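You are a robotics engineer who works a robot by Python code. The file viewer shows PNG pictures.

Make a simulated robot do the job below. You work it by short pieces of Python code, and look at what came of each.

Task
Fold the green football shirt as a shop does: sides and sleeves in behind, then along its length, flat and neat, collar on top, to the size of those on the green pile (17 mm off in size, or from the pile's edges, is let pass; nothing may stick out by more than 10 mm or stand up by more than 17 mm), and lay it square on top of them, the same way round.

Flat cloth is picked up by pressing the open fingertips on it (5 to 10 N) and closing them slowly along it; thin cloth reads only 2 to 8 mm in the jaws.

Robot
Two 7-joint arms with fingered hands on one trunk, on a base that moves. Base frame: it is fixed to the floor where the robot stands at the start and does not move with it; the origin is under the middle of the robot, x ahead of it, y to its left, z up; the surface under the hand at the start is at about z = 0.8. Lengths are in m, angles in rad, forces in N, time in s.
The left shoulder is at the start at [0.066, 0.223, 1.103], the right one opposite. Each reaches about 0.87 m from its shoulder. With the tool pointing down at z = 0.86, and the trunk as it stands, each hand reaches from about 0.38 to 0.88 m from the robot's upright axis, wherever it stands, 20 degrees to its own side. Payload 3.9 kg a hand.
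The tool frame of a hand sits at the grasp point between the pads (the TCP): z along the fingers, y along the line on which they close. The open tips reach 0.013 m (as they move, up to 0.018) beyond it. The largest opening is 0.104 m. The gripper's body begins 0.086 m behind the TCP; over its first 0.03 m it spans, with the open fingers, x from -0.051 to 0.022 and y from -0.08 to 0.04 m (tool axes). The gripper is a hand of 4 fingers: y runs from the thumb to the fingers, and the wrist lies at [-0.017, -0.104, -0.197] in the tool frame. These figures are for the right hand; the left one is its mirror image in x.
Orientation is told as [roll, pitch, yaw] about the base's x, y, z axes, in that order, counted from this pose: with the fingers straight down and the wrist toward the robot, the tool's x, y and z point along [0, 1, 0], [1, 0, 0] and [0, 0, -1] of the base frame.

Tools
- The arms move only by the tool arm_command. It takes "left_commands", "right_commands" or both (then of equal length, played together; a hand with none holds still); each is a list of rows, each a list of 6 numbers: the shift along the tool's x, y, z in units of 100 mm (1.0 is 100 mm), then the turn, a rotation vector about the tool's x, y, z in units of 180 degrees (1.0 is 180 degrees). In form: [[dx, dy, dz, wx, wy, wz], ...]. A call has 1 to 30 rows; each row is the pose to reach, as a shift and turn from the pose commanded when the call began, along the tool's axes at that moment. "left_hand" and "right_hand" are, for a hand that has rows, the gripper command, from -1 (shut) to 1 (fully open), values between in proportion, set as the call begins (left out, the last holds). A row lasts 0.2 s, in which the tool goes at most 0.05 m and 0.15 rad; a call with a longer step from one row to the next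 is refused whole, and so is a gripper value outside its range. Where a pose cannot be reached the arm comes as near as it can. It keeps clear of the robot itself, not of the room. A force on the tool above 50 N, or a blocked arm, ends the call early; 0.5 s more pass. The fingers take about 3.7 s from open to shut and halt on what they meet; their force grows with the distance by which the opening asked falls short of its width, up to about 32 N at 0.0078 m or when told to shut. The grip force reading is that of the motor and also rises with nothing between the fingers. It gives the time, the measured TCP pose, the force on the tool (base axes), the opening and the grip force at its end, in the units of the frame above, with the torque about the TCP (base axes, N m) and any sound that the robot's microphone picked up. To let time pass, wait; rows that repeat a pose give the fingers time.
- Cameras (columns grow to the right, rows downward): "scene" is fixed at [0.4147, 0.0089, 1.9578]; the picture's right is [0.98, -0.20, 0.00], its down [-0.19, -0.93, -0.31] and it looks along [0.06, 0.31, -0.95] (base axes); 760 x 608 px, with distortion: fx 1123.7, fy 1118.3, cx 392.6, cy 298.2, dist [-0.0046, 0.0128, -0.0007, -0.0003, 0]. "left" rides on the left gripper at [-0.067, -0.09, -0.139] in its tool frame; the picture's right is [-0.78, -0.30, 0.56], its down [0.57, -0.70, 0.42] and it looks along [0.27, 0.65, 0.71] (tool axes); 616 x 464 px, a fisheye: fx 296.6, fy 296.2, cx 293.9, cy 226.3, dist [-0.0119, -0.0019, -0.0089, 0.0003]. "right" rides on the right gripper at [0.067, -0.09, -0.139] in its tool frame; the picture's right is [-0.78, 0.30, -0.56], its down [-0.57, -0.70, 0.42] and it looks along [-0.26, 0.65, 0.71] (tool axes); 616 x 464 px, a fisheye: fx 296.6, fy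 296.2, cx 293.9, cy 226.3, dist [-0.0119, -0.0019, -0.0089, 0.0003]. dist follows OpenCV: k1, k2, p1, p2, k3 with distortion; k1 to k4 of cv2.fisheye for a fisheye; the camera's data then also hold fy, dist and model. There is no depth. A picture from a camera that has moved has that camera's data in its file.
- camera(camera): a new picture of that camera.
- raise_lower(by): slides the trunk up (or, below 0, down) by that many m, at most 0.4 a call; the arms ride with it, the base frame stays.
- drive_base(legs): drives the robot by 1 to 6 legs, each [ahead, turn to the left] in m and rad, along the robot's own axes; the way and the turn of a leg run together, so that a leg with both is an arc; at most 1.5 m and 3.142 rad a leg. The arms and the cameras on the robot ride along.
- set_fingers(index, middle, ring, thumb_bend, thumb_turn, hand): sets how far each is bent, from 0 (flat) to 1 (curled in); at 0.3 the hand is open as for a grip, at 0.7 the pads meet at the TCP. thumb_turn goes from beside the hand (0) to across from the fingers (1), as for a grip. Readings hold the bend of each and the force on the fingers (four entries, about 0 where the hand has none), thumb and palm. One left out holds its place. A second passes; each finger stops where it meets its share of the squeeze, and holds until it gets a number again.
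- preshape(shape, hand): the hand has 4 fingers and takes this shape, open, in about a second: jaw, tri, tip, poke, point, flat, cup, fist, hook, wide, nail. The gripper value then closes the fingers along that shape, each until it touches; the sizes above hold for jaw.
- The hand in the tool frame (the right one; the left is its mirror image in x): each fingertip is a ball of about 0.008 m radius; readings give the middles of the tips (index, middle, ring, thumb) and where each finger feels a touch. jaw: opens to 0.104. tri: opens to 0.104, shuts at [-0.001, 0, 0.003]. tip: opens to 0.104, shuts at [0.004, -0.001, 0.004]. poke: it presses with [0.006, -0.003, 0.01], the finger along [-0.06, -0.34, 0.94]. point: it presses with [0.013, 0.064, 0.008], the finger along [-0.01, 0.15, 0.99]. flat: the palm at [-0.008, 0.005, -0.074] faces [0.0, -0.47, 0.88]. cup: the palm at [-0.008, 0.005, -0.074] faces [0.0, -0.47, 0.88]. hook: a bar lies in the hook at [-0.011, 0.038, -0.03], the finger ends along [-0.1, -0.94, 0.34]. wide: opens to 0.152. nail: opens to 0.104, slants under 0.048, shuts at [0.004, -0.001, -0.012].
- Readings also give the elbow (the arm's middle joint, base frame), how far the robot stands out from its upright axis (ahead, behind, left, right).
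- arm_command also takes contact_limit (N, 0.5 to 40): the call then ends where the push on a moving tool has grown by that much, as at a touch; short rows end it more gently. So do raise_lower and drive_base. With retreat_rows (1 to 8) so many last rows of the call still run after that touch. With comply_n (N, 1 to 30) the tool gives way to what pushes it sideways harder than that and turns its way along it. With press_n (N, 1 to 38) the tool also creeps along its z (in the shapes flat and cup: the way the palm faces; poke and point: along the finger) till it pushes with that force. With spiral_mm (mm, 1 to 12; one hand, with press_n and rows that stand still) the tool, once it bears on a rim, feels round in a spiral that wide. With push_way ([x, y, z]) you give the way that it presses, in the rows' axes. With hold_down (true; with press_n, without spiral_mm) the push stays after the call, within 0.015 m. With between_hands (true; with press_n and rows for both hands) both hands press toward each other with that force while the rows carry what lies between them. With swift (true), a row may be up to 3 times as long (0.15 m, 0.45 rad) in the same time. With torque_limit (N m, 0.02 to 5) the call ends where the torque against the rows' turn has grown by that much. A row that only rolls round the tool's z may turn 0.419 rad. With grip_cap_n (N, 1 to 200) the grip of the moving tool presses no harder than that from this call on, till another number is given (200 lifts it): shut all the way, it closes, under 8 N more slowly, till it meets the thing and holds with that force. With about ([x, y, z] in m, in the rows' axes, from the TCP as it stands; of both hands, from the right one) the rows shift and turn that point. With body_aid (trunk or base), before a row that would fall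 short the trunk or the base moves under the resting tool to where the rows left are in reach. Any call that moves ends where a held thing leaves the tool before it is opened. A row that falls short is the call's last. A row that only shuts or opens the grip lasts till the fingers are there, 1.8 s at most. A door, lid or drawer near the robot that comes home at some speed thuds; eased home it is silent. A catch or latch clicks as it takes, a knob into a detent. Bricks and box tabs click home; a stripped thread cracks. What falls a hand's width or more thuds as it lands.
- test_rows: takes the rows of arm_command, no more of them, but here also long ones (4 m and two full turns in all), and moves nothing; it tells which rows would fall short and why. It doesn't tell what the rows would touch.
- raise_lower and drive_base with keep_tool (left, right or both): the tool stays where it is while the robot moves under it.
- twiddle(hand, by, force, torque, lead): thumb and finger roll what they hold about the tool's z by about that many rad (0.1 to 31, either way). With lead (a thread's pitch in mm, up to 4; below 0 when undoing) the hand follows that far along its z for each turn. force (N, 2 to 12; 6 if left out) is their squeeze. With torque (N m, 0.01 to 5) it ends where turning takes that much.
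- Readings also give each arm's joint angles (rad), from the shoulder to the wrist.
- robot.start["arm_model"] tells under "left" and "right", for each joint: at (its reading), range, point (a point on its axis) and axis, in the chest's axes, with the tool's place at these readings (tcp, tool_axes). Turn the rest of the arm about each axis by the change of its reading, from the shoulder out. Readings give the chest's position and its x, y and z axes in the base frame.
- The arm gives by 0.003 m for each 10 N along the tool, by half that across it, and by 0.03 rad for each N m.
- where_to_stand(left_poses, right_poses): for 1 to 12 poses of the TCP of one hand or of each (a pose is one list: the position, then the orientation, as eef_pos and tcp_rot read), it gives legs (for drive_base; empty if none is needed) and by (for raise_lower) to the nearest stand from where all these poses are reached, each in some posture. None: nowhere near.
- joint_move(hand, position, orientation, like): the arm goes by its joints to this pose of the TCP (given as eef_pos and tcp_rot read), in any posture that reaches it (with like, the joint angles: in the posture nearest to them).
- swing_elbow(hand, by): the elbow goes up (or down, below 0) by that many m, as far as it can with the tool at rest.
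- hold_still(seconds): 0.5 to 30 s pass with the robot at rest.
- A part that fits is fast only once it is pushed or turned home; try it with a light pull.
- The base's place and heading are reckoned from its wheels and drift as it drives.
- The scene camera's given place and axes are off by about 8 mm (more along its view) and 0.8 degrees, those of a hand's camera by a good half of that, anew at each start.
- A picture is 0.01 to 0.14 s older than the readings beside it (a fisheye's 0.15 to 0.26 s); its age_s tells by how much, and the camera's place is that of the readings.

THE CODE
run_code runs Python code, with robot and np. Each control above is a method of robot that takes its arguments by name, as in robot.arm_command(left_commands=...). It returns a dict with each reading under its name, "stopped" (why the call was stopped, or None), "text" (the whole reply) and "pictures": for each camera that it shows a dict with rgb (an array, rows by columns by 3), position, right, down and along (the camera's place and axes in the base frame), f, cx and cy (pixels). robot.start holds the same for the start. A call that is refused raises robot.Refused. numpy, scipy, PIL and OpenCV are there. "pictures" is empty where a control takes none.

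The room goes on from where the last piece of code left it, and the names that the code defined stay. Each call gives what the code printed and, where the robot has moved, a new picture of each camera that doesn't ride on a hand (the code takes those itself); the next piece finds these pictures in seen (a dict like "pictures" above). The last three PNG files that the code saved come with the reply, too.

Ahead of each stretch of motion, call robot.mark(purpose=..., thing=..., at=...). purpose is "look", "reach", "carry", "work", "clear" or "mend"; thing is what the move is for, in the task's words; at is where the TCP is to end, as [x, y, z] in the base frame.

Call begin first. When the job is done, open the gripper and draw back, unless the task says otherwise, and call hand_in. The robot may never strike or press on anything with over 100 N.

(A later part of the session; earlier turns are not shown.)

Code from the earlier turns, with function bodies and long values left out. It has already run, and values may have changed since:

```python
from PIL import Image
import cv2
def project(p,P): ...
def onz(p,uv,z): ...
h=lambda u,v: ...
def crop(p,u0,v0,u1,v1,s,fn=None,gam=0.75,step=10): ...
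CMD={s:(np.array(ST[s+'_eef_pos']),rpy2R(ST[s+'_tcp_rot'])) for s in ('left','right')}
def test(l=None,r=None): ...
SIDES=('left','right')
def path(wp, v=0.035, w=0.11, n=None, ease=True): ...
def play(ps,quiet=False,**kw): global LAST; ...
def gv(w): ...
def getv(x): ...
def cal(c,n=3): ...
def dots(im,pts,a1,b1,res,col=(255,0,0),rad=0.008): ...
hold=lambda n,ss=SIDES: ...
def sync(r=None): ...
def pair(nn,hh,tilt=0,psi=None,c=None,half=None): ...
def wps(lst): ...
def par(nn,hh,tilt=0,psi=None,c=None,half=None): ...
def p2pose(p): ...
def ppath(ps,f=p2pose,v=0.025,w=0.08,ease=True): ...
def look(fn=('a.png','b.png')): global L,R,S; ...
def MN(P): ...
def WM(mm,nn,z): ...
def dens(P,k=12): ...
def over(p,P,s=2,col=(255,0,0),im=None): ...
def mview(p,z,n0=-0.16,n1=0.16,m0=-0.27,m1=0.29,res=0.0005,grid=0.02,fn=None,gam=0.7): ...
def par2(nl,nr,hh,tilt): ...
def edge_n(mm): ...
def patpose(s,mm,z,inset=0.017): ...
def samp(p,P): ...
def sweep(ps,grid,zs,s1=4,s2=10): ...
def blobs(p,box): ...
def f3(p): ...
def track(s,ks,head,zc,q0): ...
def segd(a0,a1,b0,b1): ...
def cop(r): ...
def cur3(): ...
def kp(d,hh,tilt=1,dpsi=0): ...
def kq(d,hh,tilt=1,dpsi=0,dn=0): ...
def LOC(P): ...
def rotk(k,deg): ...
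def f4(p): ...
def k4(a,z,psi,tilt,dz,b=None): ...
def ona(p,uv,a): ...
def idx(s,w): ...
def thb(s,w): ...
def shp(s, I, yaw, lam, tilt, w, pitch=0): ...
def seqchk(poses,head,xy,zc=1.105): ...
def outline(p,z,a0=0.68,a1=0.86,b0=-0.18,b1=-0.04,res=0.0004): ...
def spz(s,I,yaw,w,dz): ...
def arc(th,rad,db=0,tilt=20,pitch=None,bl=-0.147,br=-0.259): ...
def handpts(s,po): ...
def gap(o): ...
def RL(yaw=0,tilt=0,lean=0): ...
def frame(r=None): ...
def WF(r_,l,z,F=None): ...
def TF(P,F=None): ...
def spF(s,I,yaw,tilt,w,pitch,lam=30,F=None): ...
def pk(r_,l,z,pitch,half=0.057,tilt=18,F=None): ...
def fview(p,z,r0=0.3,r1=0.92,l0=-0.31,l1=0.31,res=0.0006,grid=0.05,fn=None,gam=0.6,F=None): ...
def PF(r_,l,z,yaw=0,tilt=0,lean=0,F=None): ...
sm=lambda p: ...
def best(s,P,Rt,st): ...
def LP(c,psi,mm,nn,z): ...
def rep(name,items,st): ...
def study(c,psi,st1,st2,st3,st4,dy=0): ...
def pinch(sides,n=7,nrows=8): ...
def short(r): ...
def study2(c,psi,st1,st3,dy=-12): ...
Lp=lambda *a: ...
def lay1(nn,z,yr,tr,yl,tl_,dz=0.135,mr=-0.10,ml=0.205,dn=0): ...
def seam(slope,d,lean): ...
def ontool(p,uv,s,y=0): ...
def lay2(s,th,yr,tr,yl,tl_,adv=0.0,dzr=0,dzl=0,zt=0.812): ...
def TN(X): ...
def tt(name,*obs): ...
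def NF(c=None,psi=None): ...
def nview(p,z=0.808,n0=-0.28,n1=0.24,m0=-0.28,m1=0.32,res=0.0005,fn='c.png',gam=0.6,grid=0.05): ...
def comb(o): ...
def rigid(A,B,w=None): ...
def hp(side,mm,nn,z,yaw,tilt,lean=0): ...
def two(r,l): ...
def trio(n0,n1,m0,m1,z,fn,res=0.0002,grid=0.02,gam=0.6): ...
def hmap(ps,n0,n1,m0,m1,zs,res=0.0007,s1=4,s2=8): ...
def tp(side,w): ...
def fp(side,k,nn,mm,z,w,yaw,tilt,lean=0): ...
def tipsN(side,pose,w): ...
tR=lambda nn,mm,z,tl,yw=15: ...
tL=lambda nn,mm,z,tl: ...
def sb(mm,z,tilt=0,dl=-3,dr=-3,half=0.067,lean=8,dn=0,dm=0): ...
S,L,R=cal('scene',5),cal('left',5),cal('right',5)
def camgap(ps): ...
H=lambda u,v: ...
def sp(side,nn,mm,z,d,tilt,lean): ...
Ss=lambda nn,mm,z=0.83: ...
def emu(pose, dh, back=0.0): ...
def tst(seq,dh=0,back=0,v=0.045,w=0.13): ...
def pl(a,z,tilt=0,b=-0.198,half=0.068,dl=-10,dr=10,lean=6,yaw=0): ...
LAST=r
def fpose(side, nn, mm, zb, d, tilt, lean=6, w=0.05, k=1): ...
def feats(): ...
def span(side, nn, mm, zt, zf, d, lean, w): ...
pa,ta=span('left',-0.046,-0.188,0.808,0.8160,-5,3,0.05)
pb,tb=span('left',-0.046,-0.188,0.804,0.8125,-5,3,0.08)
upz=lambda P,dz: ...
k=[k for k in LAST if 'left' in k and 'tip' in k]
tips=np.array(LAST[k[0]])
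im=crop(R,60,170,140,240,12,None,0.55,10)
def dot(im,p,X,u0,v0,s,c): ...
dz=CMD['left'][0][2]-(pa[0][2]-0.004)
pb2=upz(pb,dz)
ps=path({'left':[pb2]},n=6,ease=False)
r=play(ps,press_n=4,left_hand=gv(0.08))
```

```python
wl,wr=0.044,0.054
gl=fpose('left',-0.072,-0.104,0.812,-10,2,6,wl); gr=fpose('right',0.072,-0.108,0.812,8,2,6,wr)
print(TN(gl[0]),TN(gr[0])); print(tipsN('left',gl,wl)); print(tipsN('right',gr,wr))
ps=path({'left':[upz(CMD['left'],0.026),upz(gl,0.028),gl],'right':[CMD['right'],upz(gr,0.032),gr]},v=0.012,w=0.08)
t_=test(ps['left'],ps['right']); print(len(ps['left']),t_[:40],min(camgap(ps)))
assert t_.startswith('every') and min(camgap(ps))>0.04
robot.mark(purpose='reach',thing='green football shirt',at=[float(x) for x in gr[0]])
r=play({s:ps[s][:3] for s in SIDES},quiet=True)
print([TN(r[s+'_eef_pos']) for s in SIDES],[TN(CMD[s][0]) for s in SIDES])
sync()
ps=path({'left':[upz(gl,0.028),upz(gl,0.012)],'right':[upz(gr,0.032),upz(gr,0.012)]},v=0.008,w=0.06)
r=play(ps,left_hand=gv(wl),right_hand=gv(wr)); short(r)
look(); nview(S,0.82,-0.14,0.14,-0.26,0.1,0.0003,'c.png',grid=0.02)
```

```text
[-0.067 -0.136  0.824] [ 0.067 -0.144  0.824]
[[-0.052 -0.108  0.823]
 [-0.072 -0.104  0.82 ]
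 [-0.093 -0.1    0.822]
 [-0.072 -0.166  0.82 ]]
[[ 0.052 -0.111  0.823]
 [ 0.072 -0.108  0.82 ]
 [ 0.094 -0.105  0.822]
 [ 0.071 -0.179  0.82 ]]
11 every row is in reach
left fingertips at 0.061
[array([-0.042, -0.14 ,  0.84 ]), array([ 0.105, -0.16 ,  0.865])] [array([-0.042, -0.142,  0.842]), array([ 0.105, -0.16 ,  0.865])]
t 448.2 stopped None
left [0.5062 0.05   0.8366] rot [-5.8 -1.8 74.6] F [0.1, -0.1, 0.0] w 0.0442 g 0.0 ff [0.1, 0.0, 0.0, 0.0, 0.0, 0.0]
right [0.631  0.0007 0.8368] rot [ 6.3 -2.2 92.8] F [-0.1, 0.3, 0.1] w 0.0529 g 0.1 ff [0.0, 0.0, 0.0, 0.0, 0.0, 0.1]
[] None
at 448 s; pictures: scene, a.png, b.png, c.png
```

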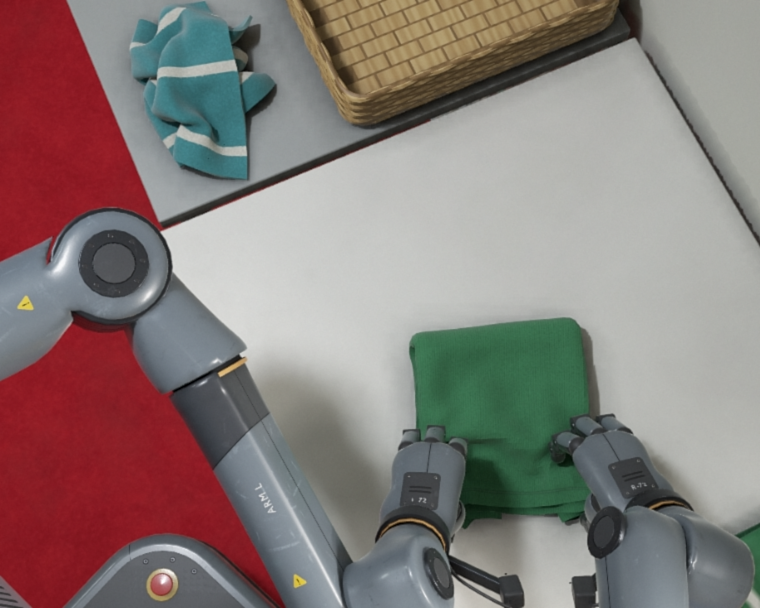

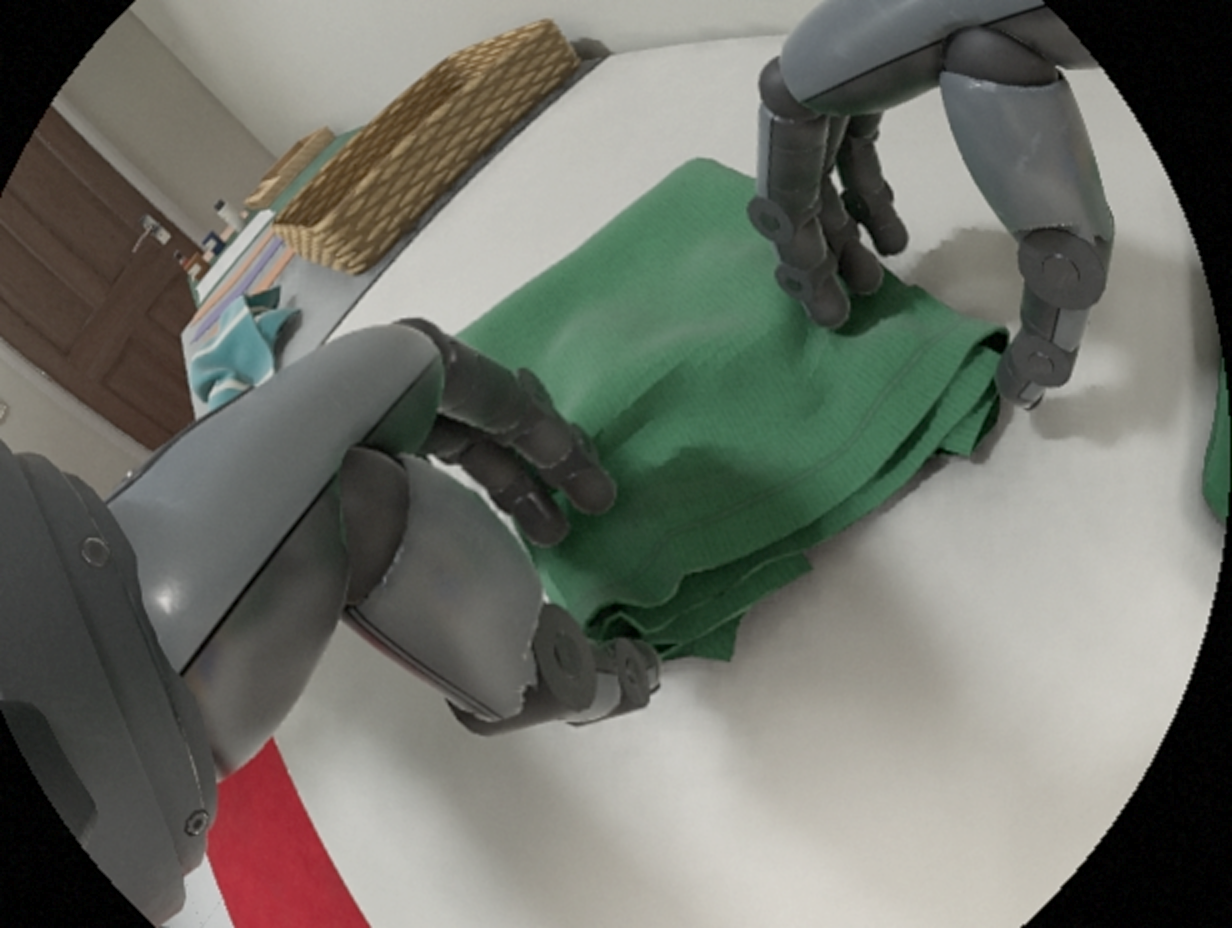

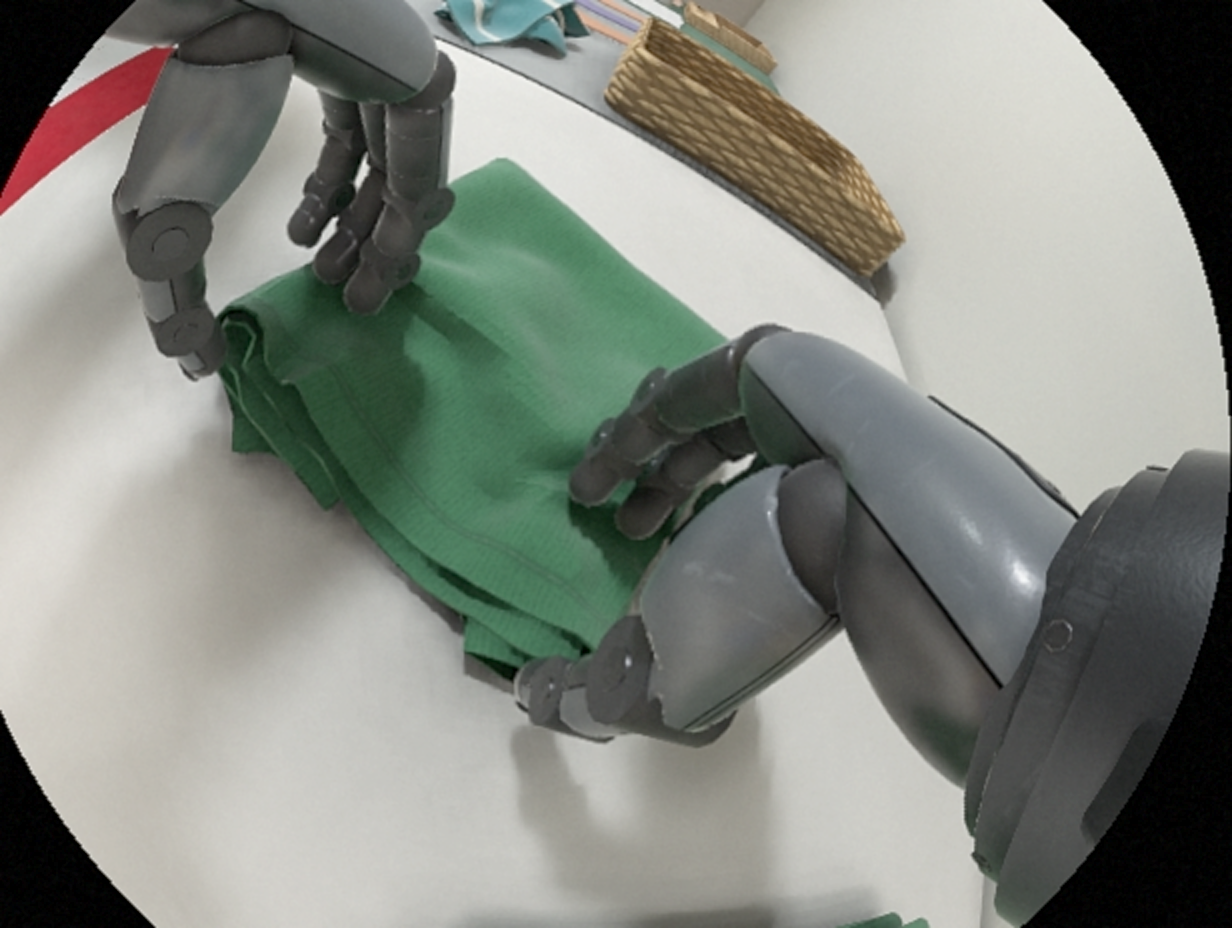

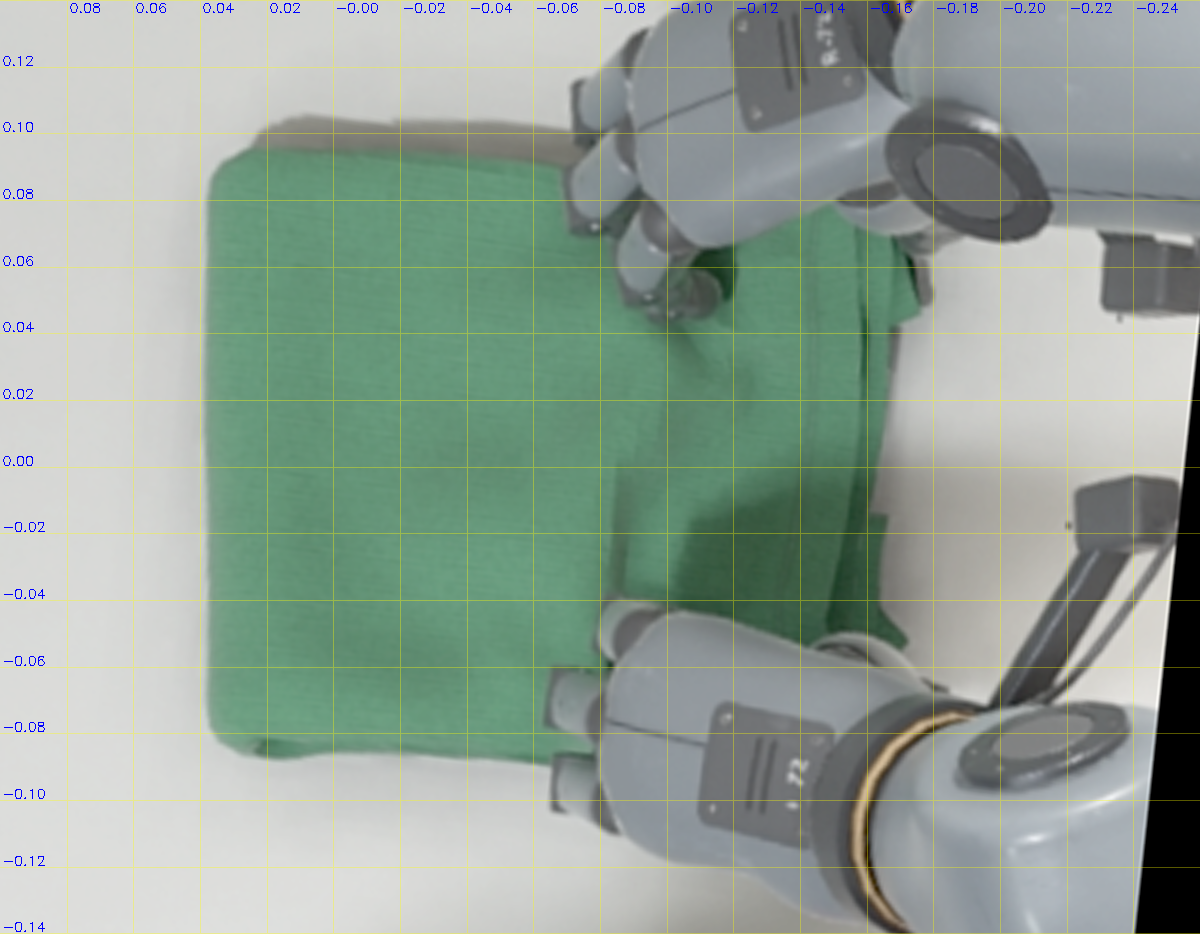

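```python
a1,t1=span('left',-0.062,-0.172,0.8105,0.818,-8,8,wl); a2,t2=span('right',0.064,-0.183,0.812,0.8195,6,8,wr)
sh=lambda P,dm,dn=0,dz=0:(P[0]+Lp(dm,dn,dz)-Lp(0,0,0),P[1])
b1=sh(a1,0.026); b2=sh(a2,0.026)
print(t1,t2); print(tipsN('left',b1,wl)); print(tipsN('right',b2,wr))
ps=path({'left':[sh(a1,0,0,0.01),a1,b1],'right':[sh(a2,0,0,0.01),a2,b2]},v=0.005,w=0.06)
t_=test(ps['left'],ps['right']); print(len(ps['left']),t_[:40],min(camgap(ps)))
assert t_.startswith('every') and min(camgap(ps))>0.04
robot.mark(purpose='mend',thing='green football shirt',at=[float(x) for x in b2[0]])
r=play(ps); short(r)
look(); nview(S,0.82,-0.14,0.14,-0.26,0.1,0.0003,'c.png',grid=0.02)
```

```text
10.0 8.5
[[-0.045 -0.089  0.829]
 [-0.064 -0.085  0.826]
 [-0.085 -0.082  0.827]
 [-0.062 -0.146  0.818]]
[[ 0.047 -0.089  0.831]
 [ 0.067 -0.086  0.827]
 [ 0.089 -0.084  0.828]
 [ 0.064 -0.157  0.82 ]]
13 every row is in reach
left fingertips at 0.053
t 451.1 stopped None
left [0.521  0.0657 0.8264] rot [-7.8 -9.7 76.3] F [0.2, -0.3, 0.0] w 0.0442 g 0.1 ff [0.0, 0.0, 0.1, 0.0, 0.1, 0.0]
right [0.6324 0.0232 0.8291] rot [ 8.2 -8.6 90.7] F [-0.2, 0.1, 0.0] w 0.0529 g 0.0 ff [0.0, 0.0, 0.0, 0.0, 0.0, 0.0]
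[] None
at 453 s; pictures: scene, a.png, b.png, c.png
```

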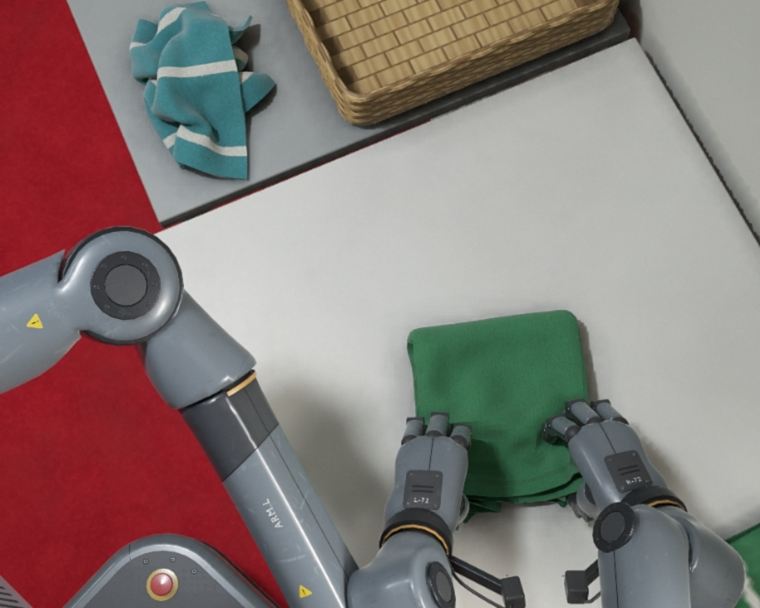

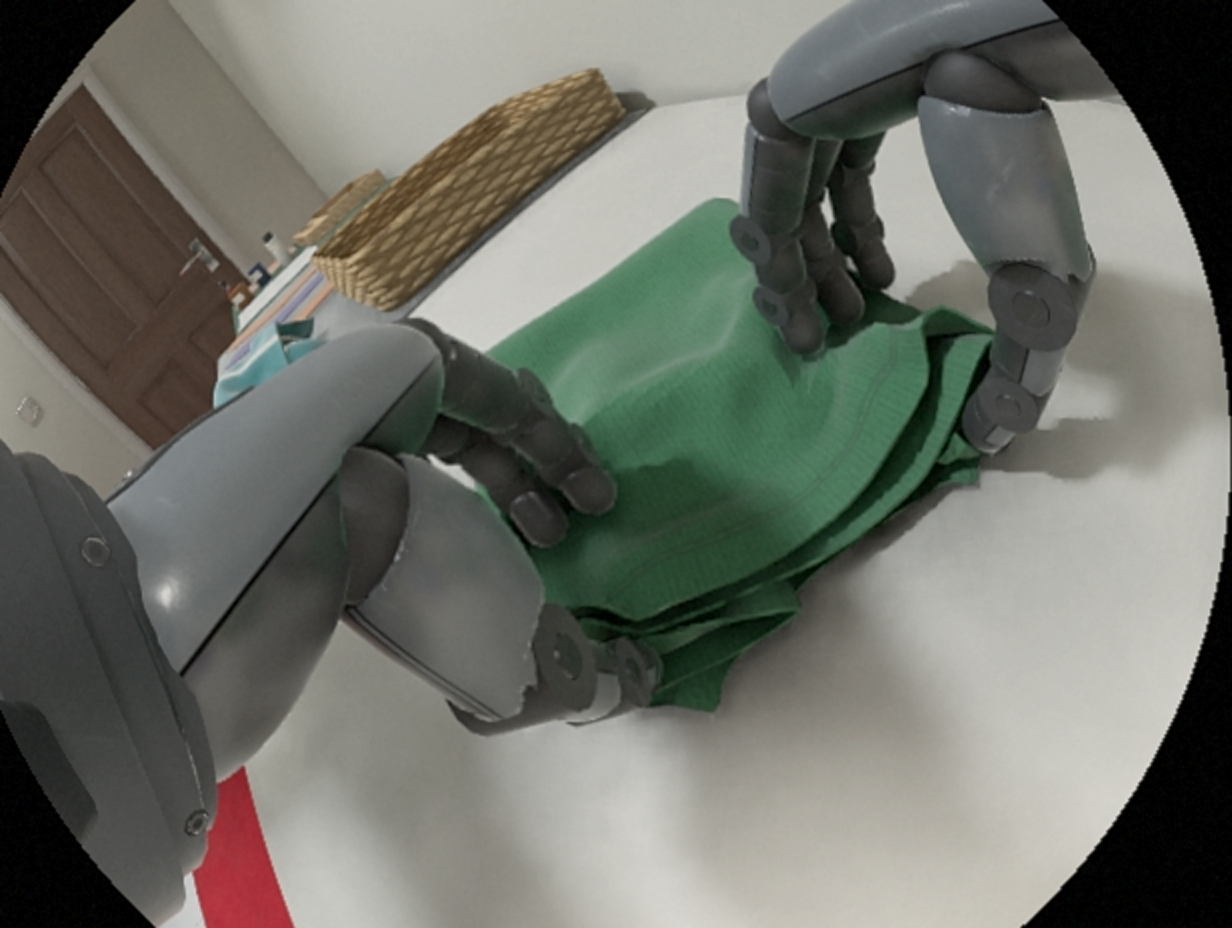

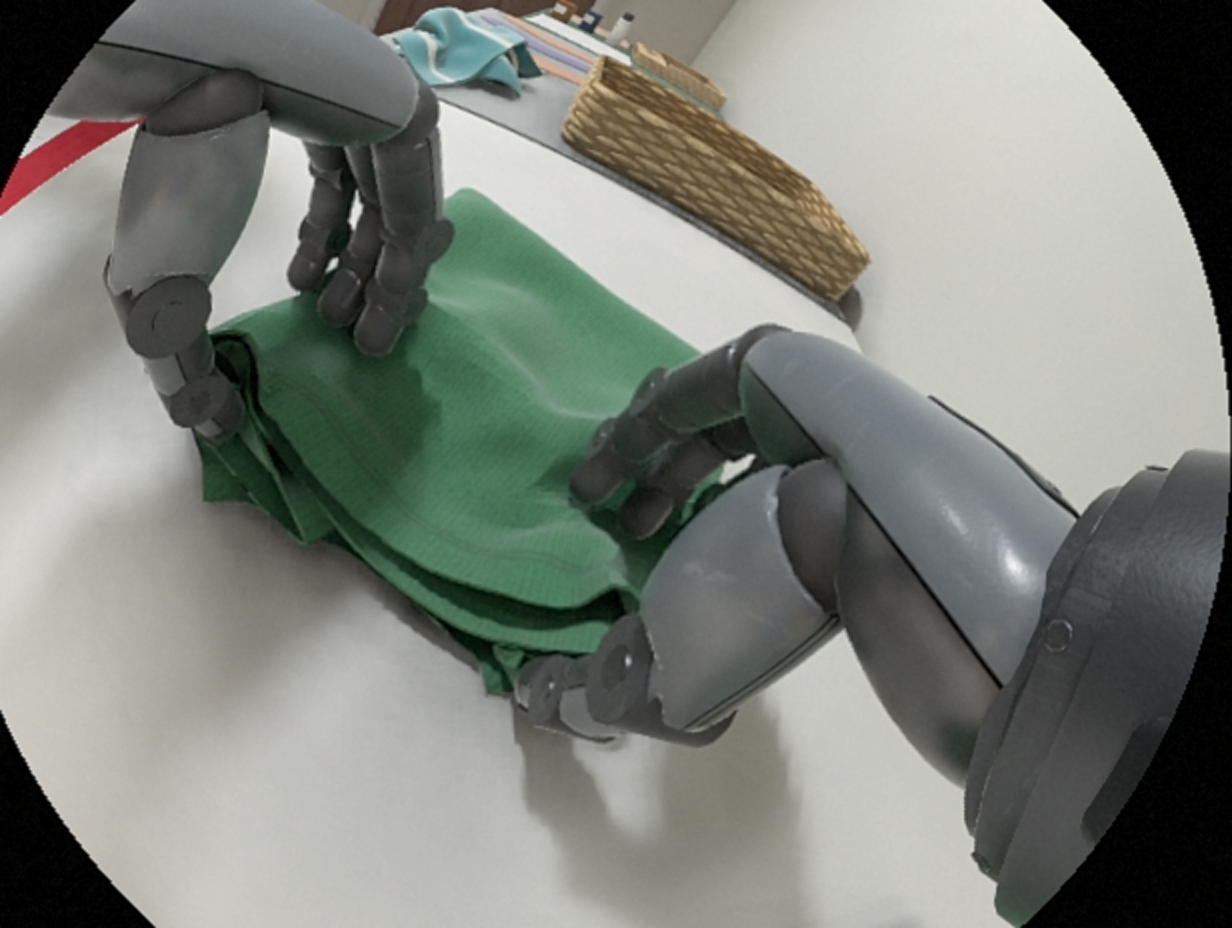

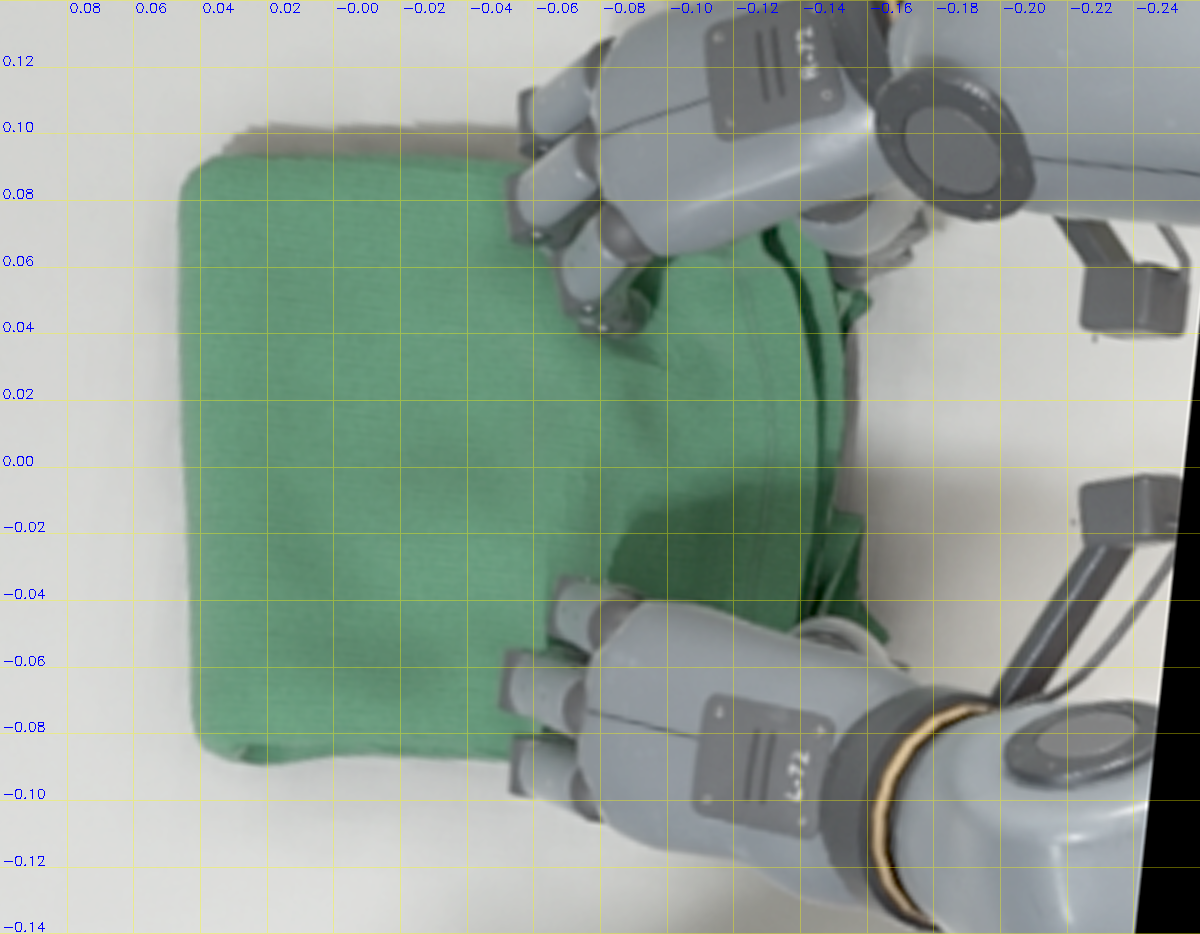

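```python
crop(R,75,150,200,290,8,'a.png',0.5,20)
crop(L,420,135,530,260,9,'b.png',0.5,20)
a=crop(L,270,270,420,370,6,None,0.5,20); b=crop(R,200,270,350,370,6,None,0.5,20)
Image.fromarray(np.hstack([a,b])).save('c.png')
```

```text
at 453 s; pictures: a.png, b.png, c.png
```

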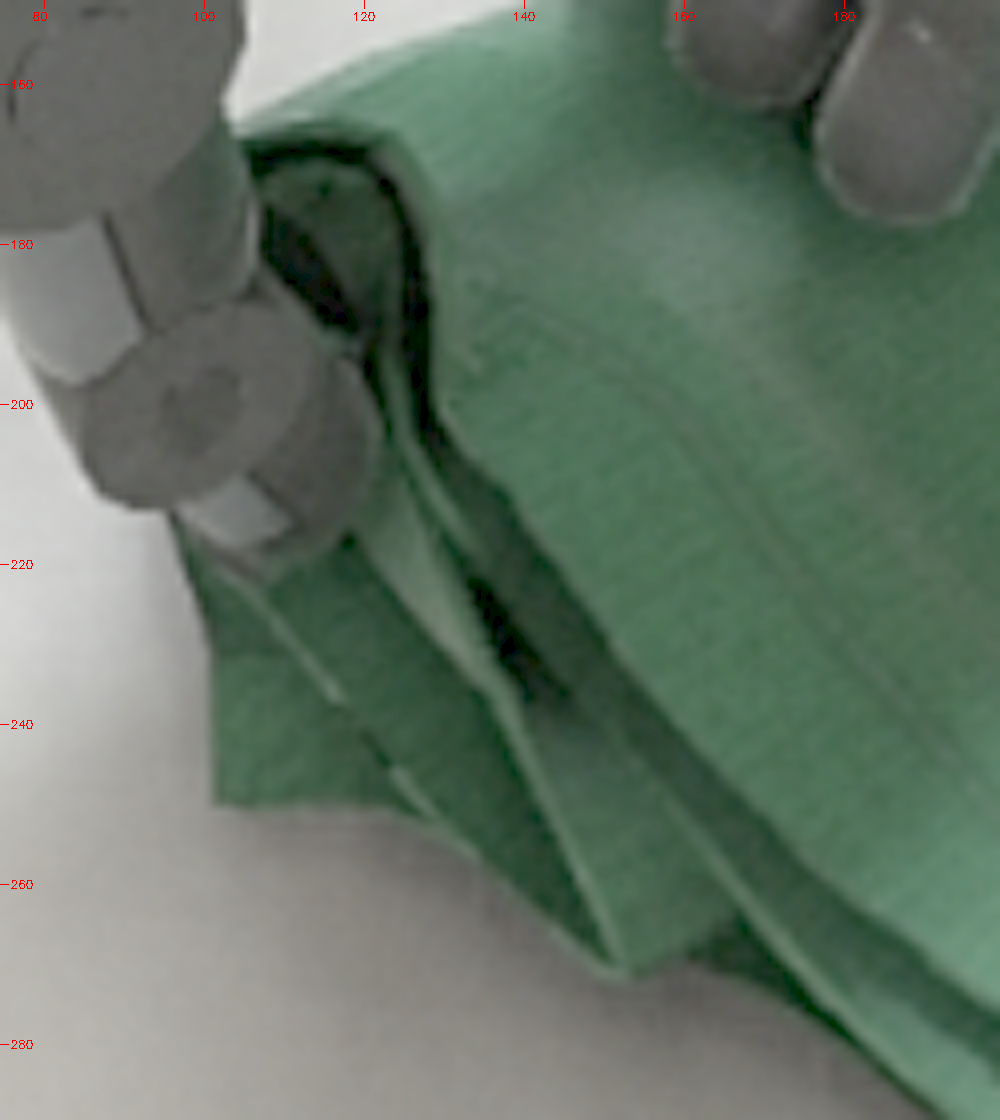

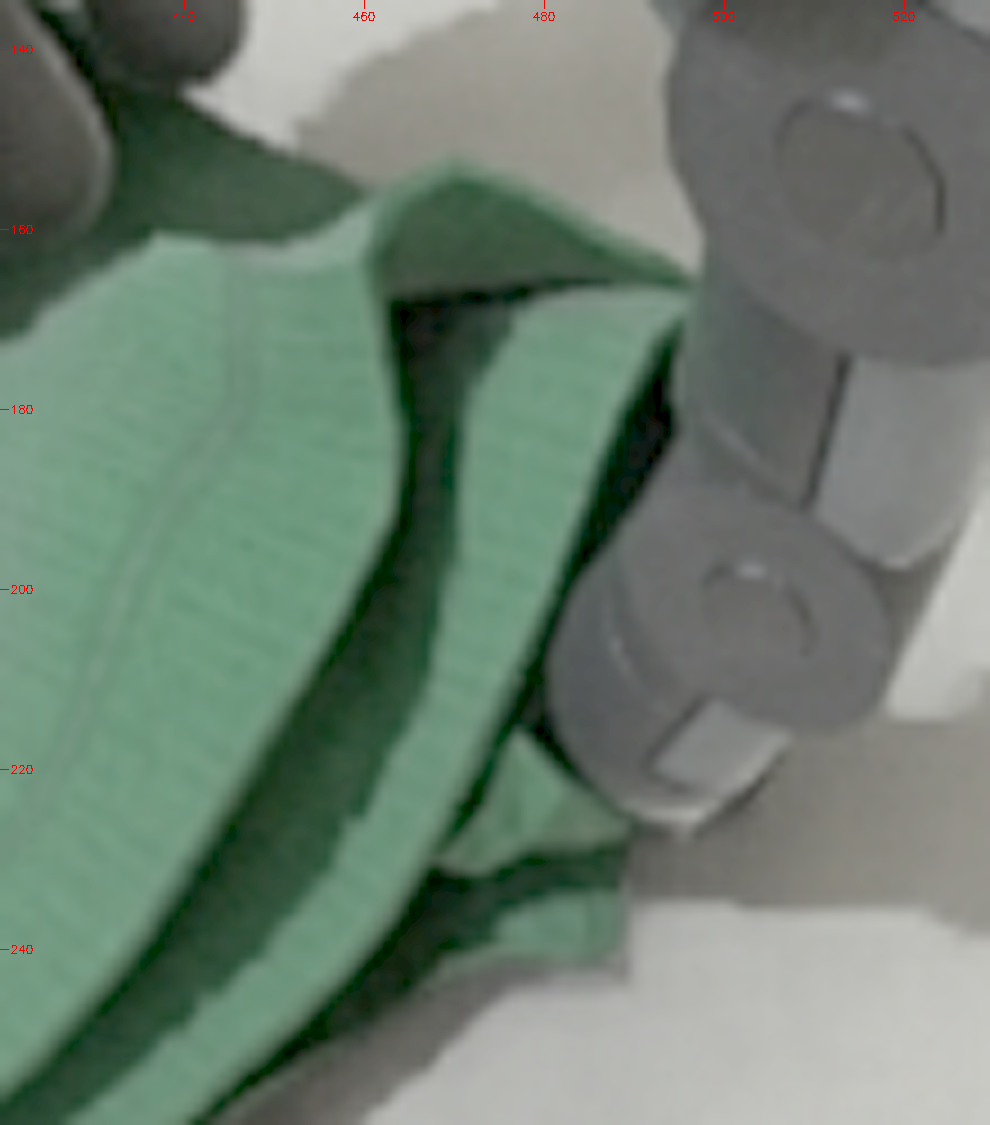

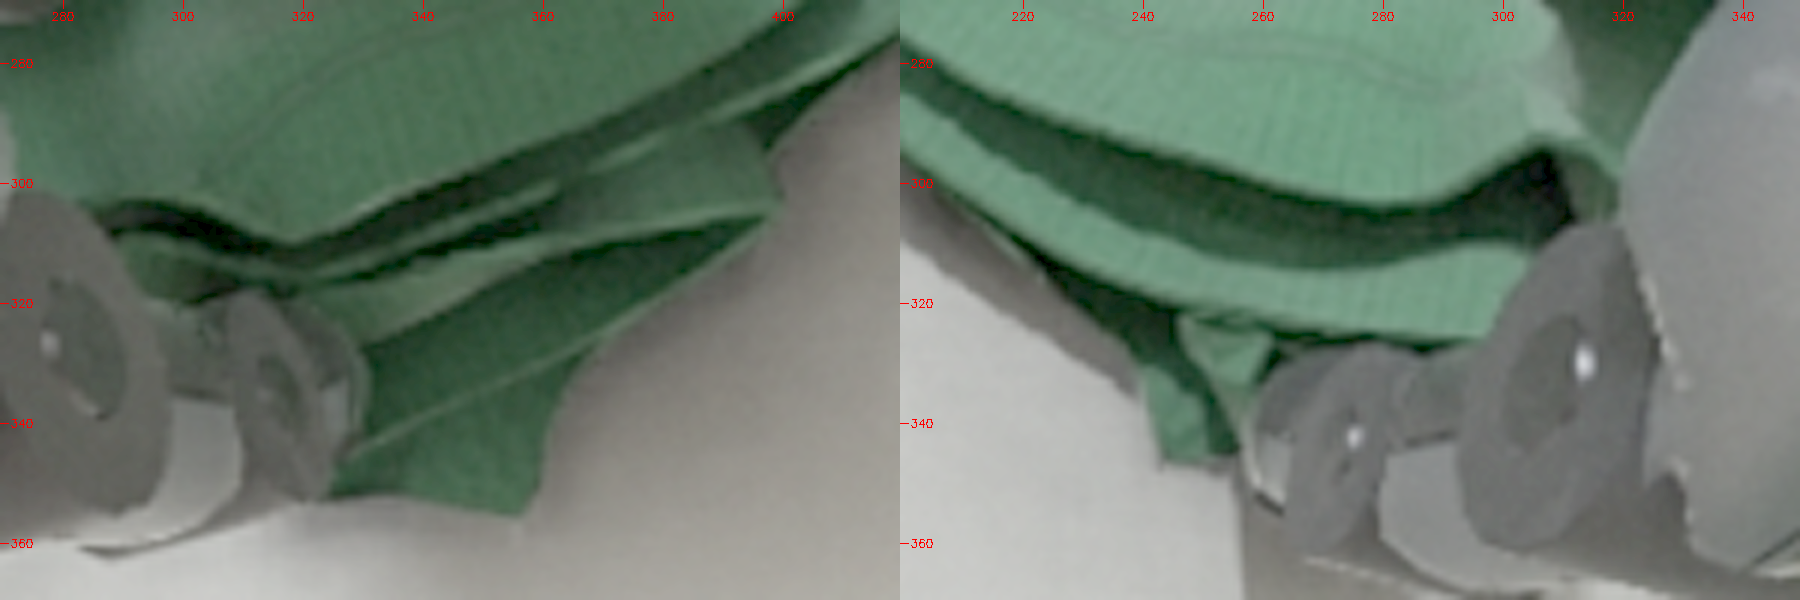

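```python
robot.mark(purpose='mend',thing='green football shirt',at=[float(x) for x in upz(CMD['right'],0.03)[0]])
r=play(hold(10,SIDES),left_hand=-1,right_hand=-1)
look(); nview(S,0.82,-0.14,0.14,-0.26,0.1,0.0003,'c.png',grid=0.02)
```

```text
t 458.6 stopped None
left [0.5209 0.0657 0.8268] rot [-7.8 -9.8 76.3] F [0.4, 0.2, 1.1] w 0.0 g 31.6 ff [0.1, 0.0, 0.0, 0.0, 0.0, 0.0]
right [0.6324 0.0233 0.8287] rot [ 8.2 -8.7 90.7] F [-0.2, 0.5, 1.7] w 0.0 g 32.2 ff [0.0, 0.0, 0.0, 0.0, 0.0, 0.1]
at 459 s; pictures: scene, a.png, b.png, c.png
```

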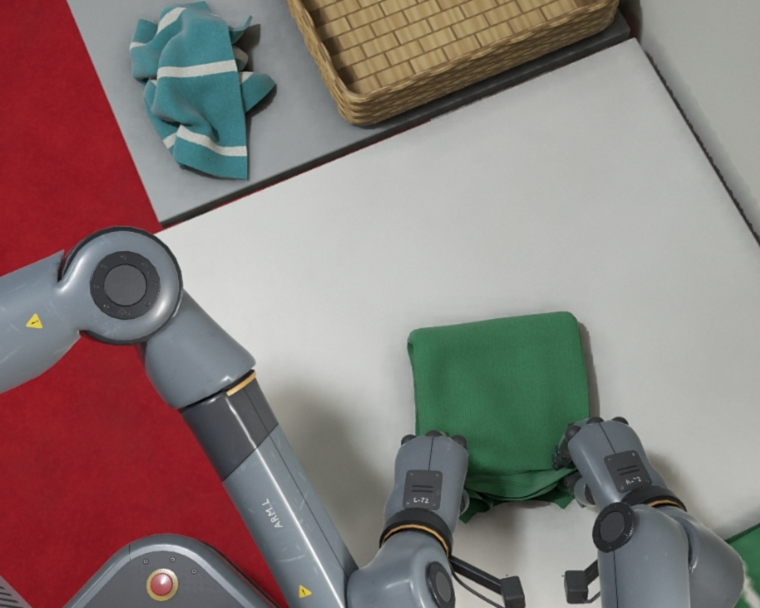

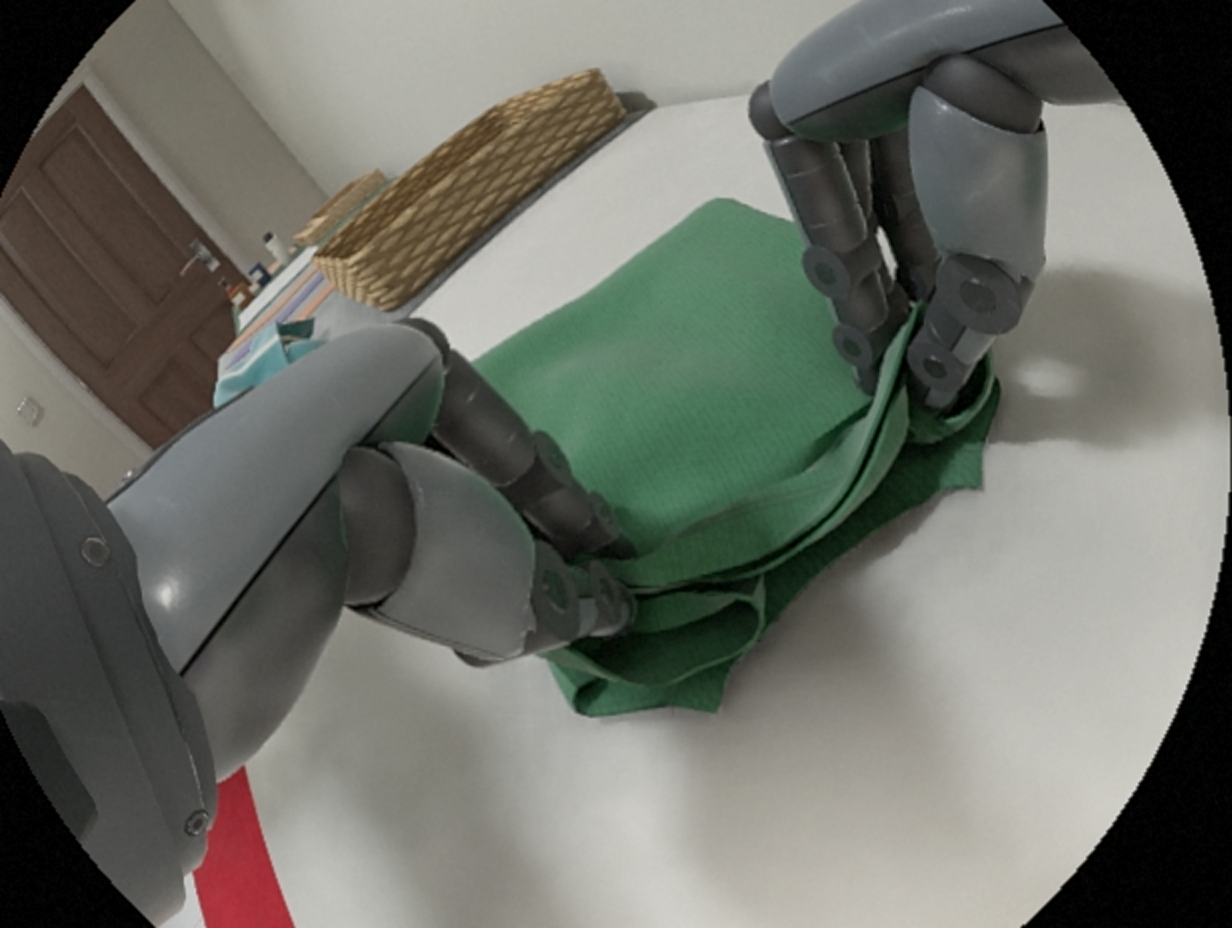

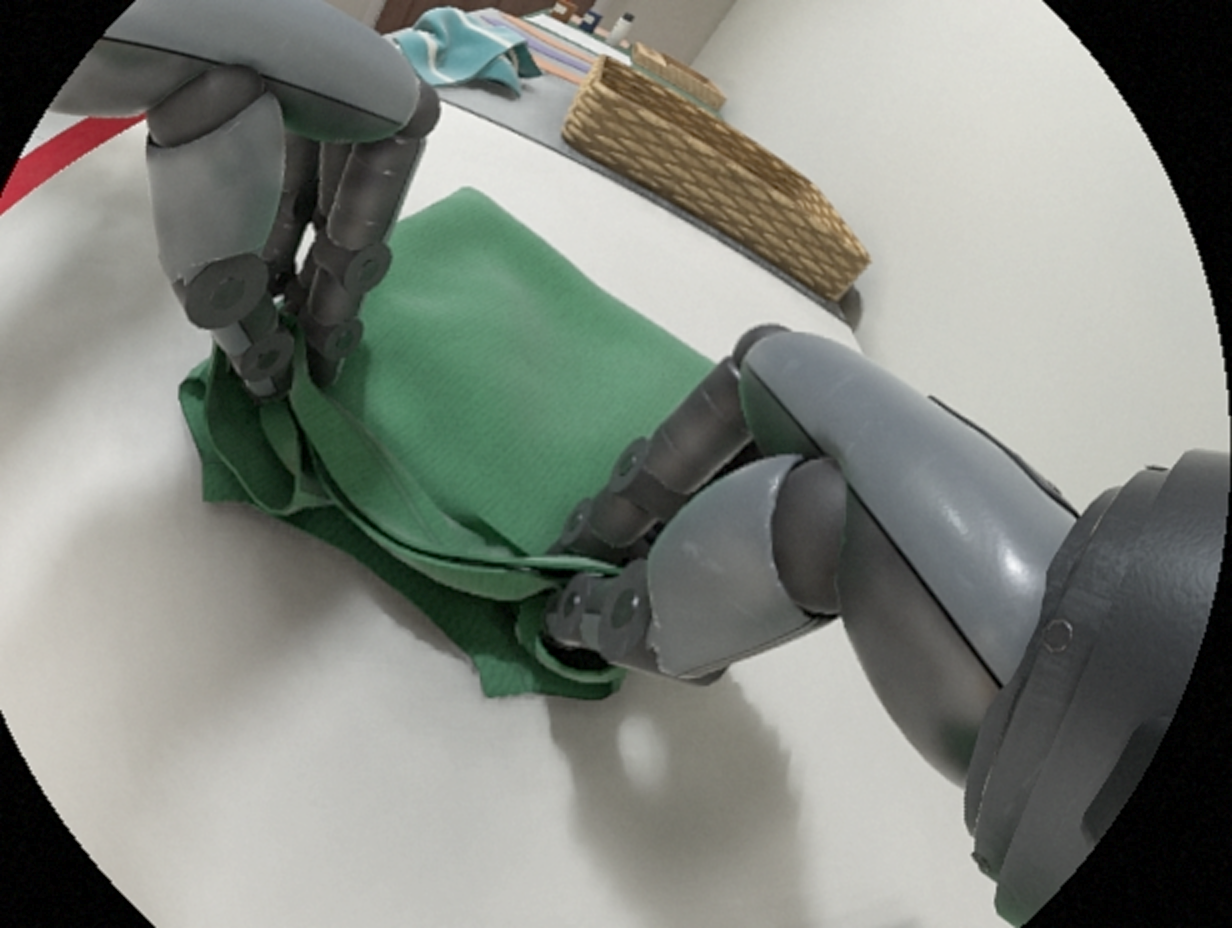

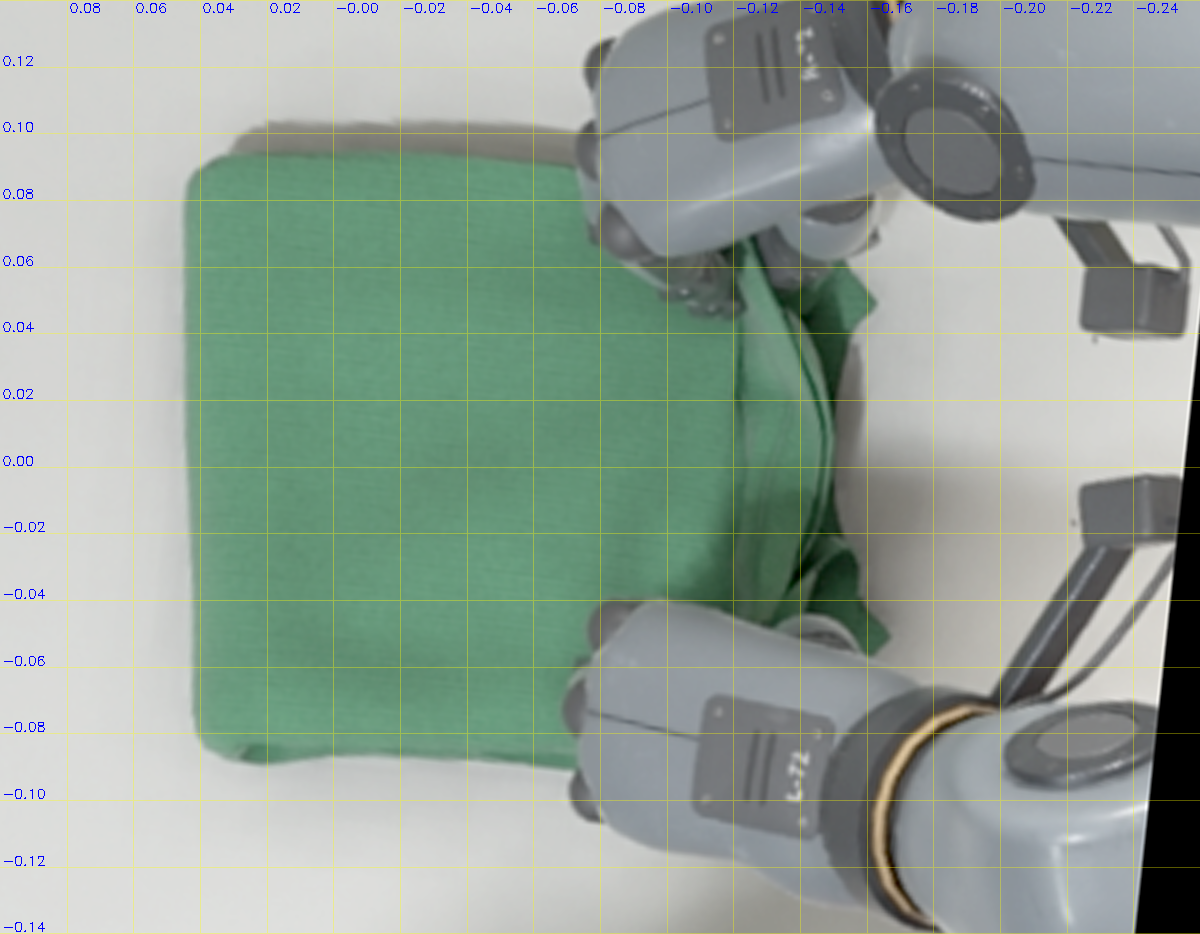

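```python
G0={s:CMD[s] for s in SIDES}; print([TN(G0[s][0]) for s in SIDES])
def hw(mm,z,dn=0,dm=0):
    return {s:sh(G0[s],mm+0.119+(dm if s=='right' else -dm),dn,z-0.828) for s in SIDES}
way=[hw(-0.113,0.85),hw(-0.092,0.895),hw(-0.04,0.958),hw(0.025,0.982,0.002),hw(0.066,0.968,0.002),hw(0.07,0.942,0.002)]
ps=path({s:[w_[s] for w_ in way] for s in SIDES},v=0.02,w=0.08)
t_=test(ps['left'],ps['right']); print(len(ps['left']),t_[:200].split('\n')[0],min(camgap(ps)))
assert t_.startswith('every')
robot.mark(purpose='mend',thing='green football shirt',at=[float(x) for x in way[-1]['right'][0]])
n1=int(np.argmin([abs(TN(p[0])[1]+0.03) for p in ps['left']]))+1
r=play({s:ps[s][:n1] for s in SIDES}); short(r); print([TN(r[s+'_eef_pos']) for s in SIDES])
rest={s:ps[s][n1:] for s in SIDES}
look(); nview(S,0.82,-0.14,0.14,-0.22,0.14,0.0003,'c.png',grid=0.02)
```

```text
[array([-0.058, -0.117,  0.827]), array([ 0.061, -0.122,  0.828])]
19 every row is in reach 0.053
t 461.5 stopped None
left [0.5465 0.1429 0.9574] rot [-7.9 -9.6 76.3] F [0.2, 0.0, 0.2] w 0.0 g 32.2 ff [0.0, 0.0, 0.0, 0.0, 0.1, 0.1]
right [0.6579 0.1001 0.9592] rot [ 8.3 -8.6 90.7] F [-0.3, 0.6, -0.1] w 0.0 g 32.4 ff [0.0, 0.0, 0.0, 0.0, 0.0, 0.0]
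[] None
[array([-0.058, -0.035,  0.957]), array([ 0.061, -0.042,  0.959])]
at 462 s; pictures: scene, a.png, b.png, c.png
```

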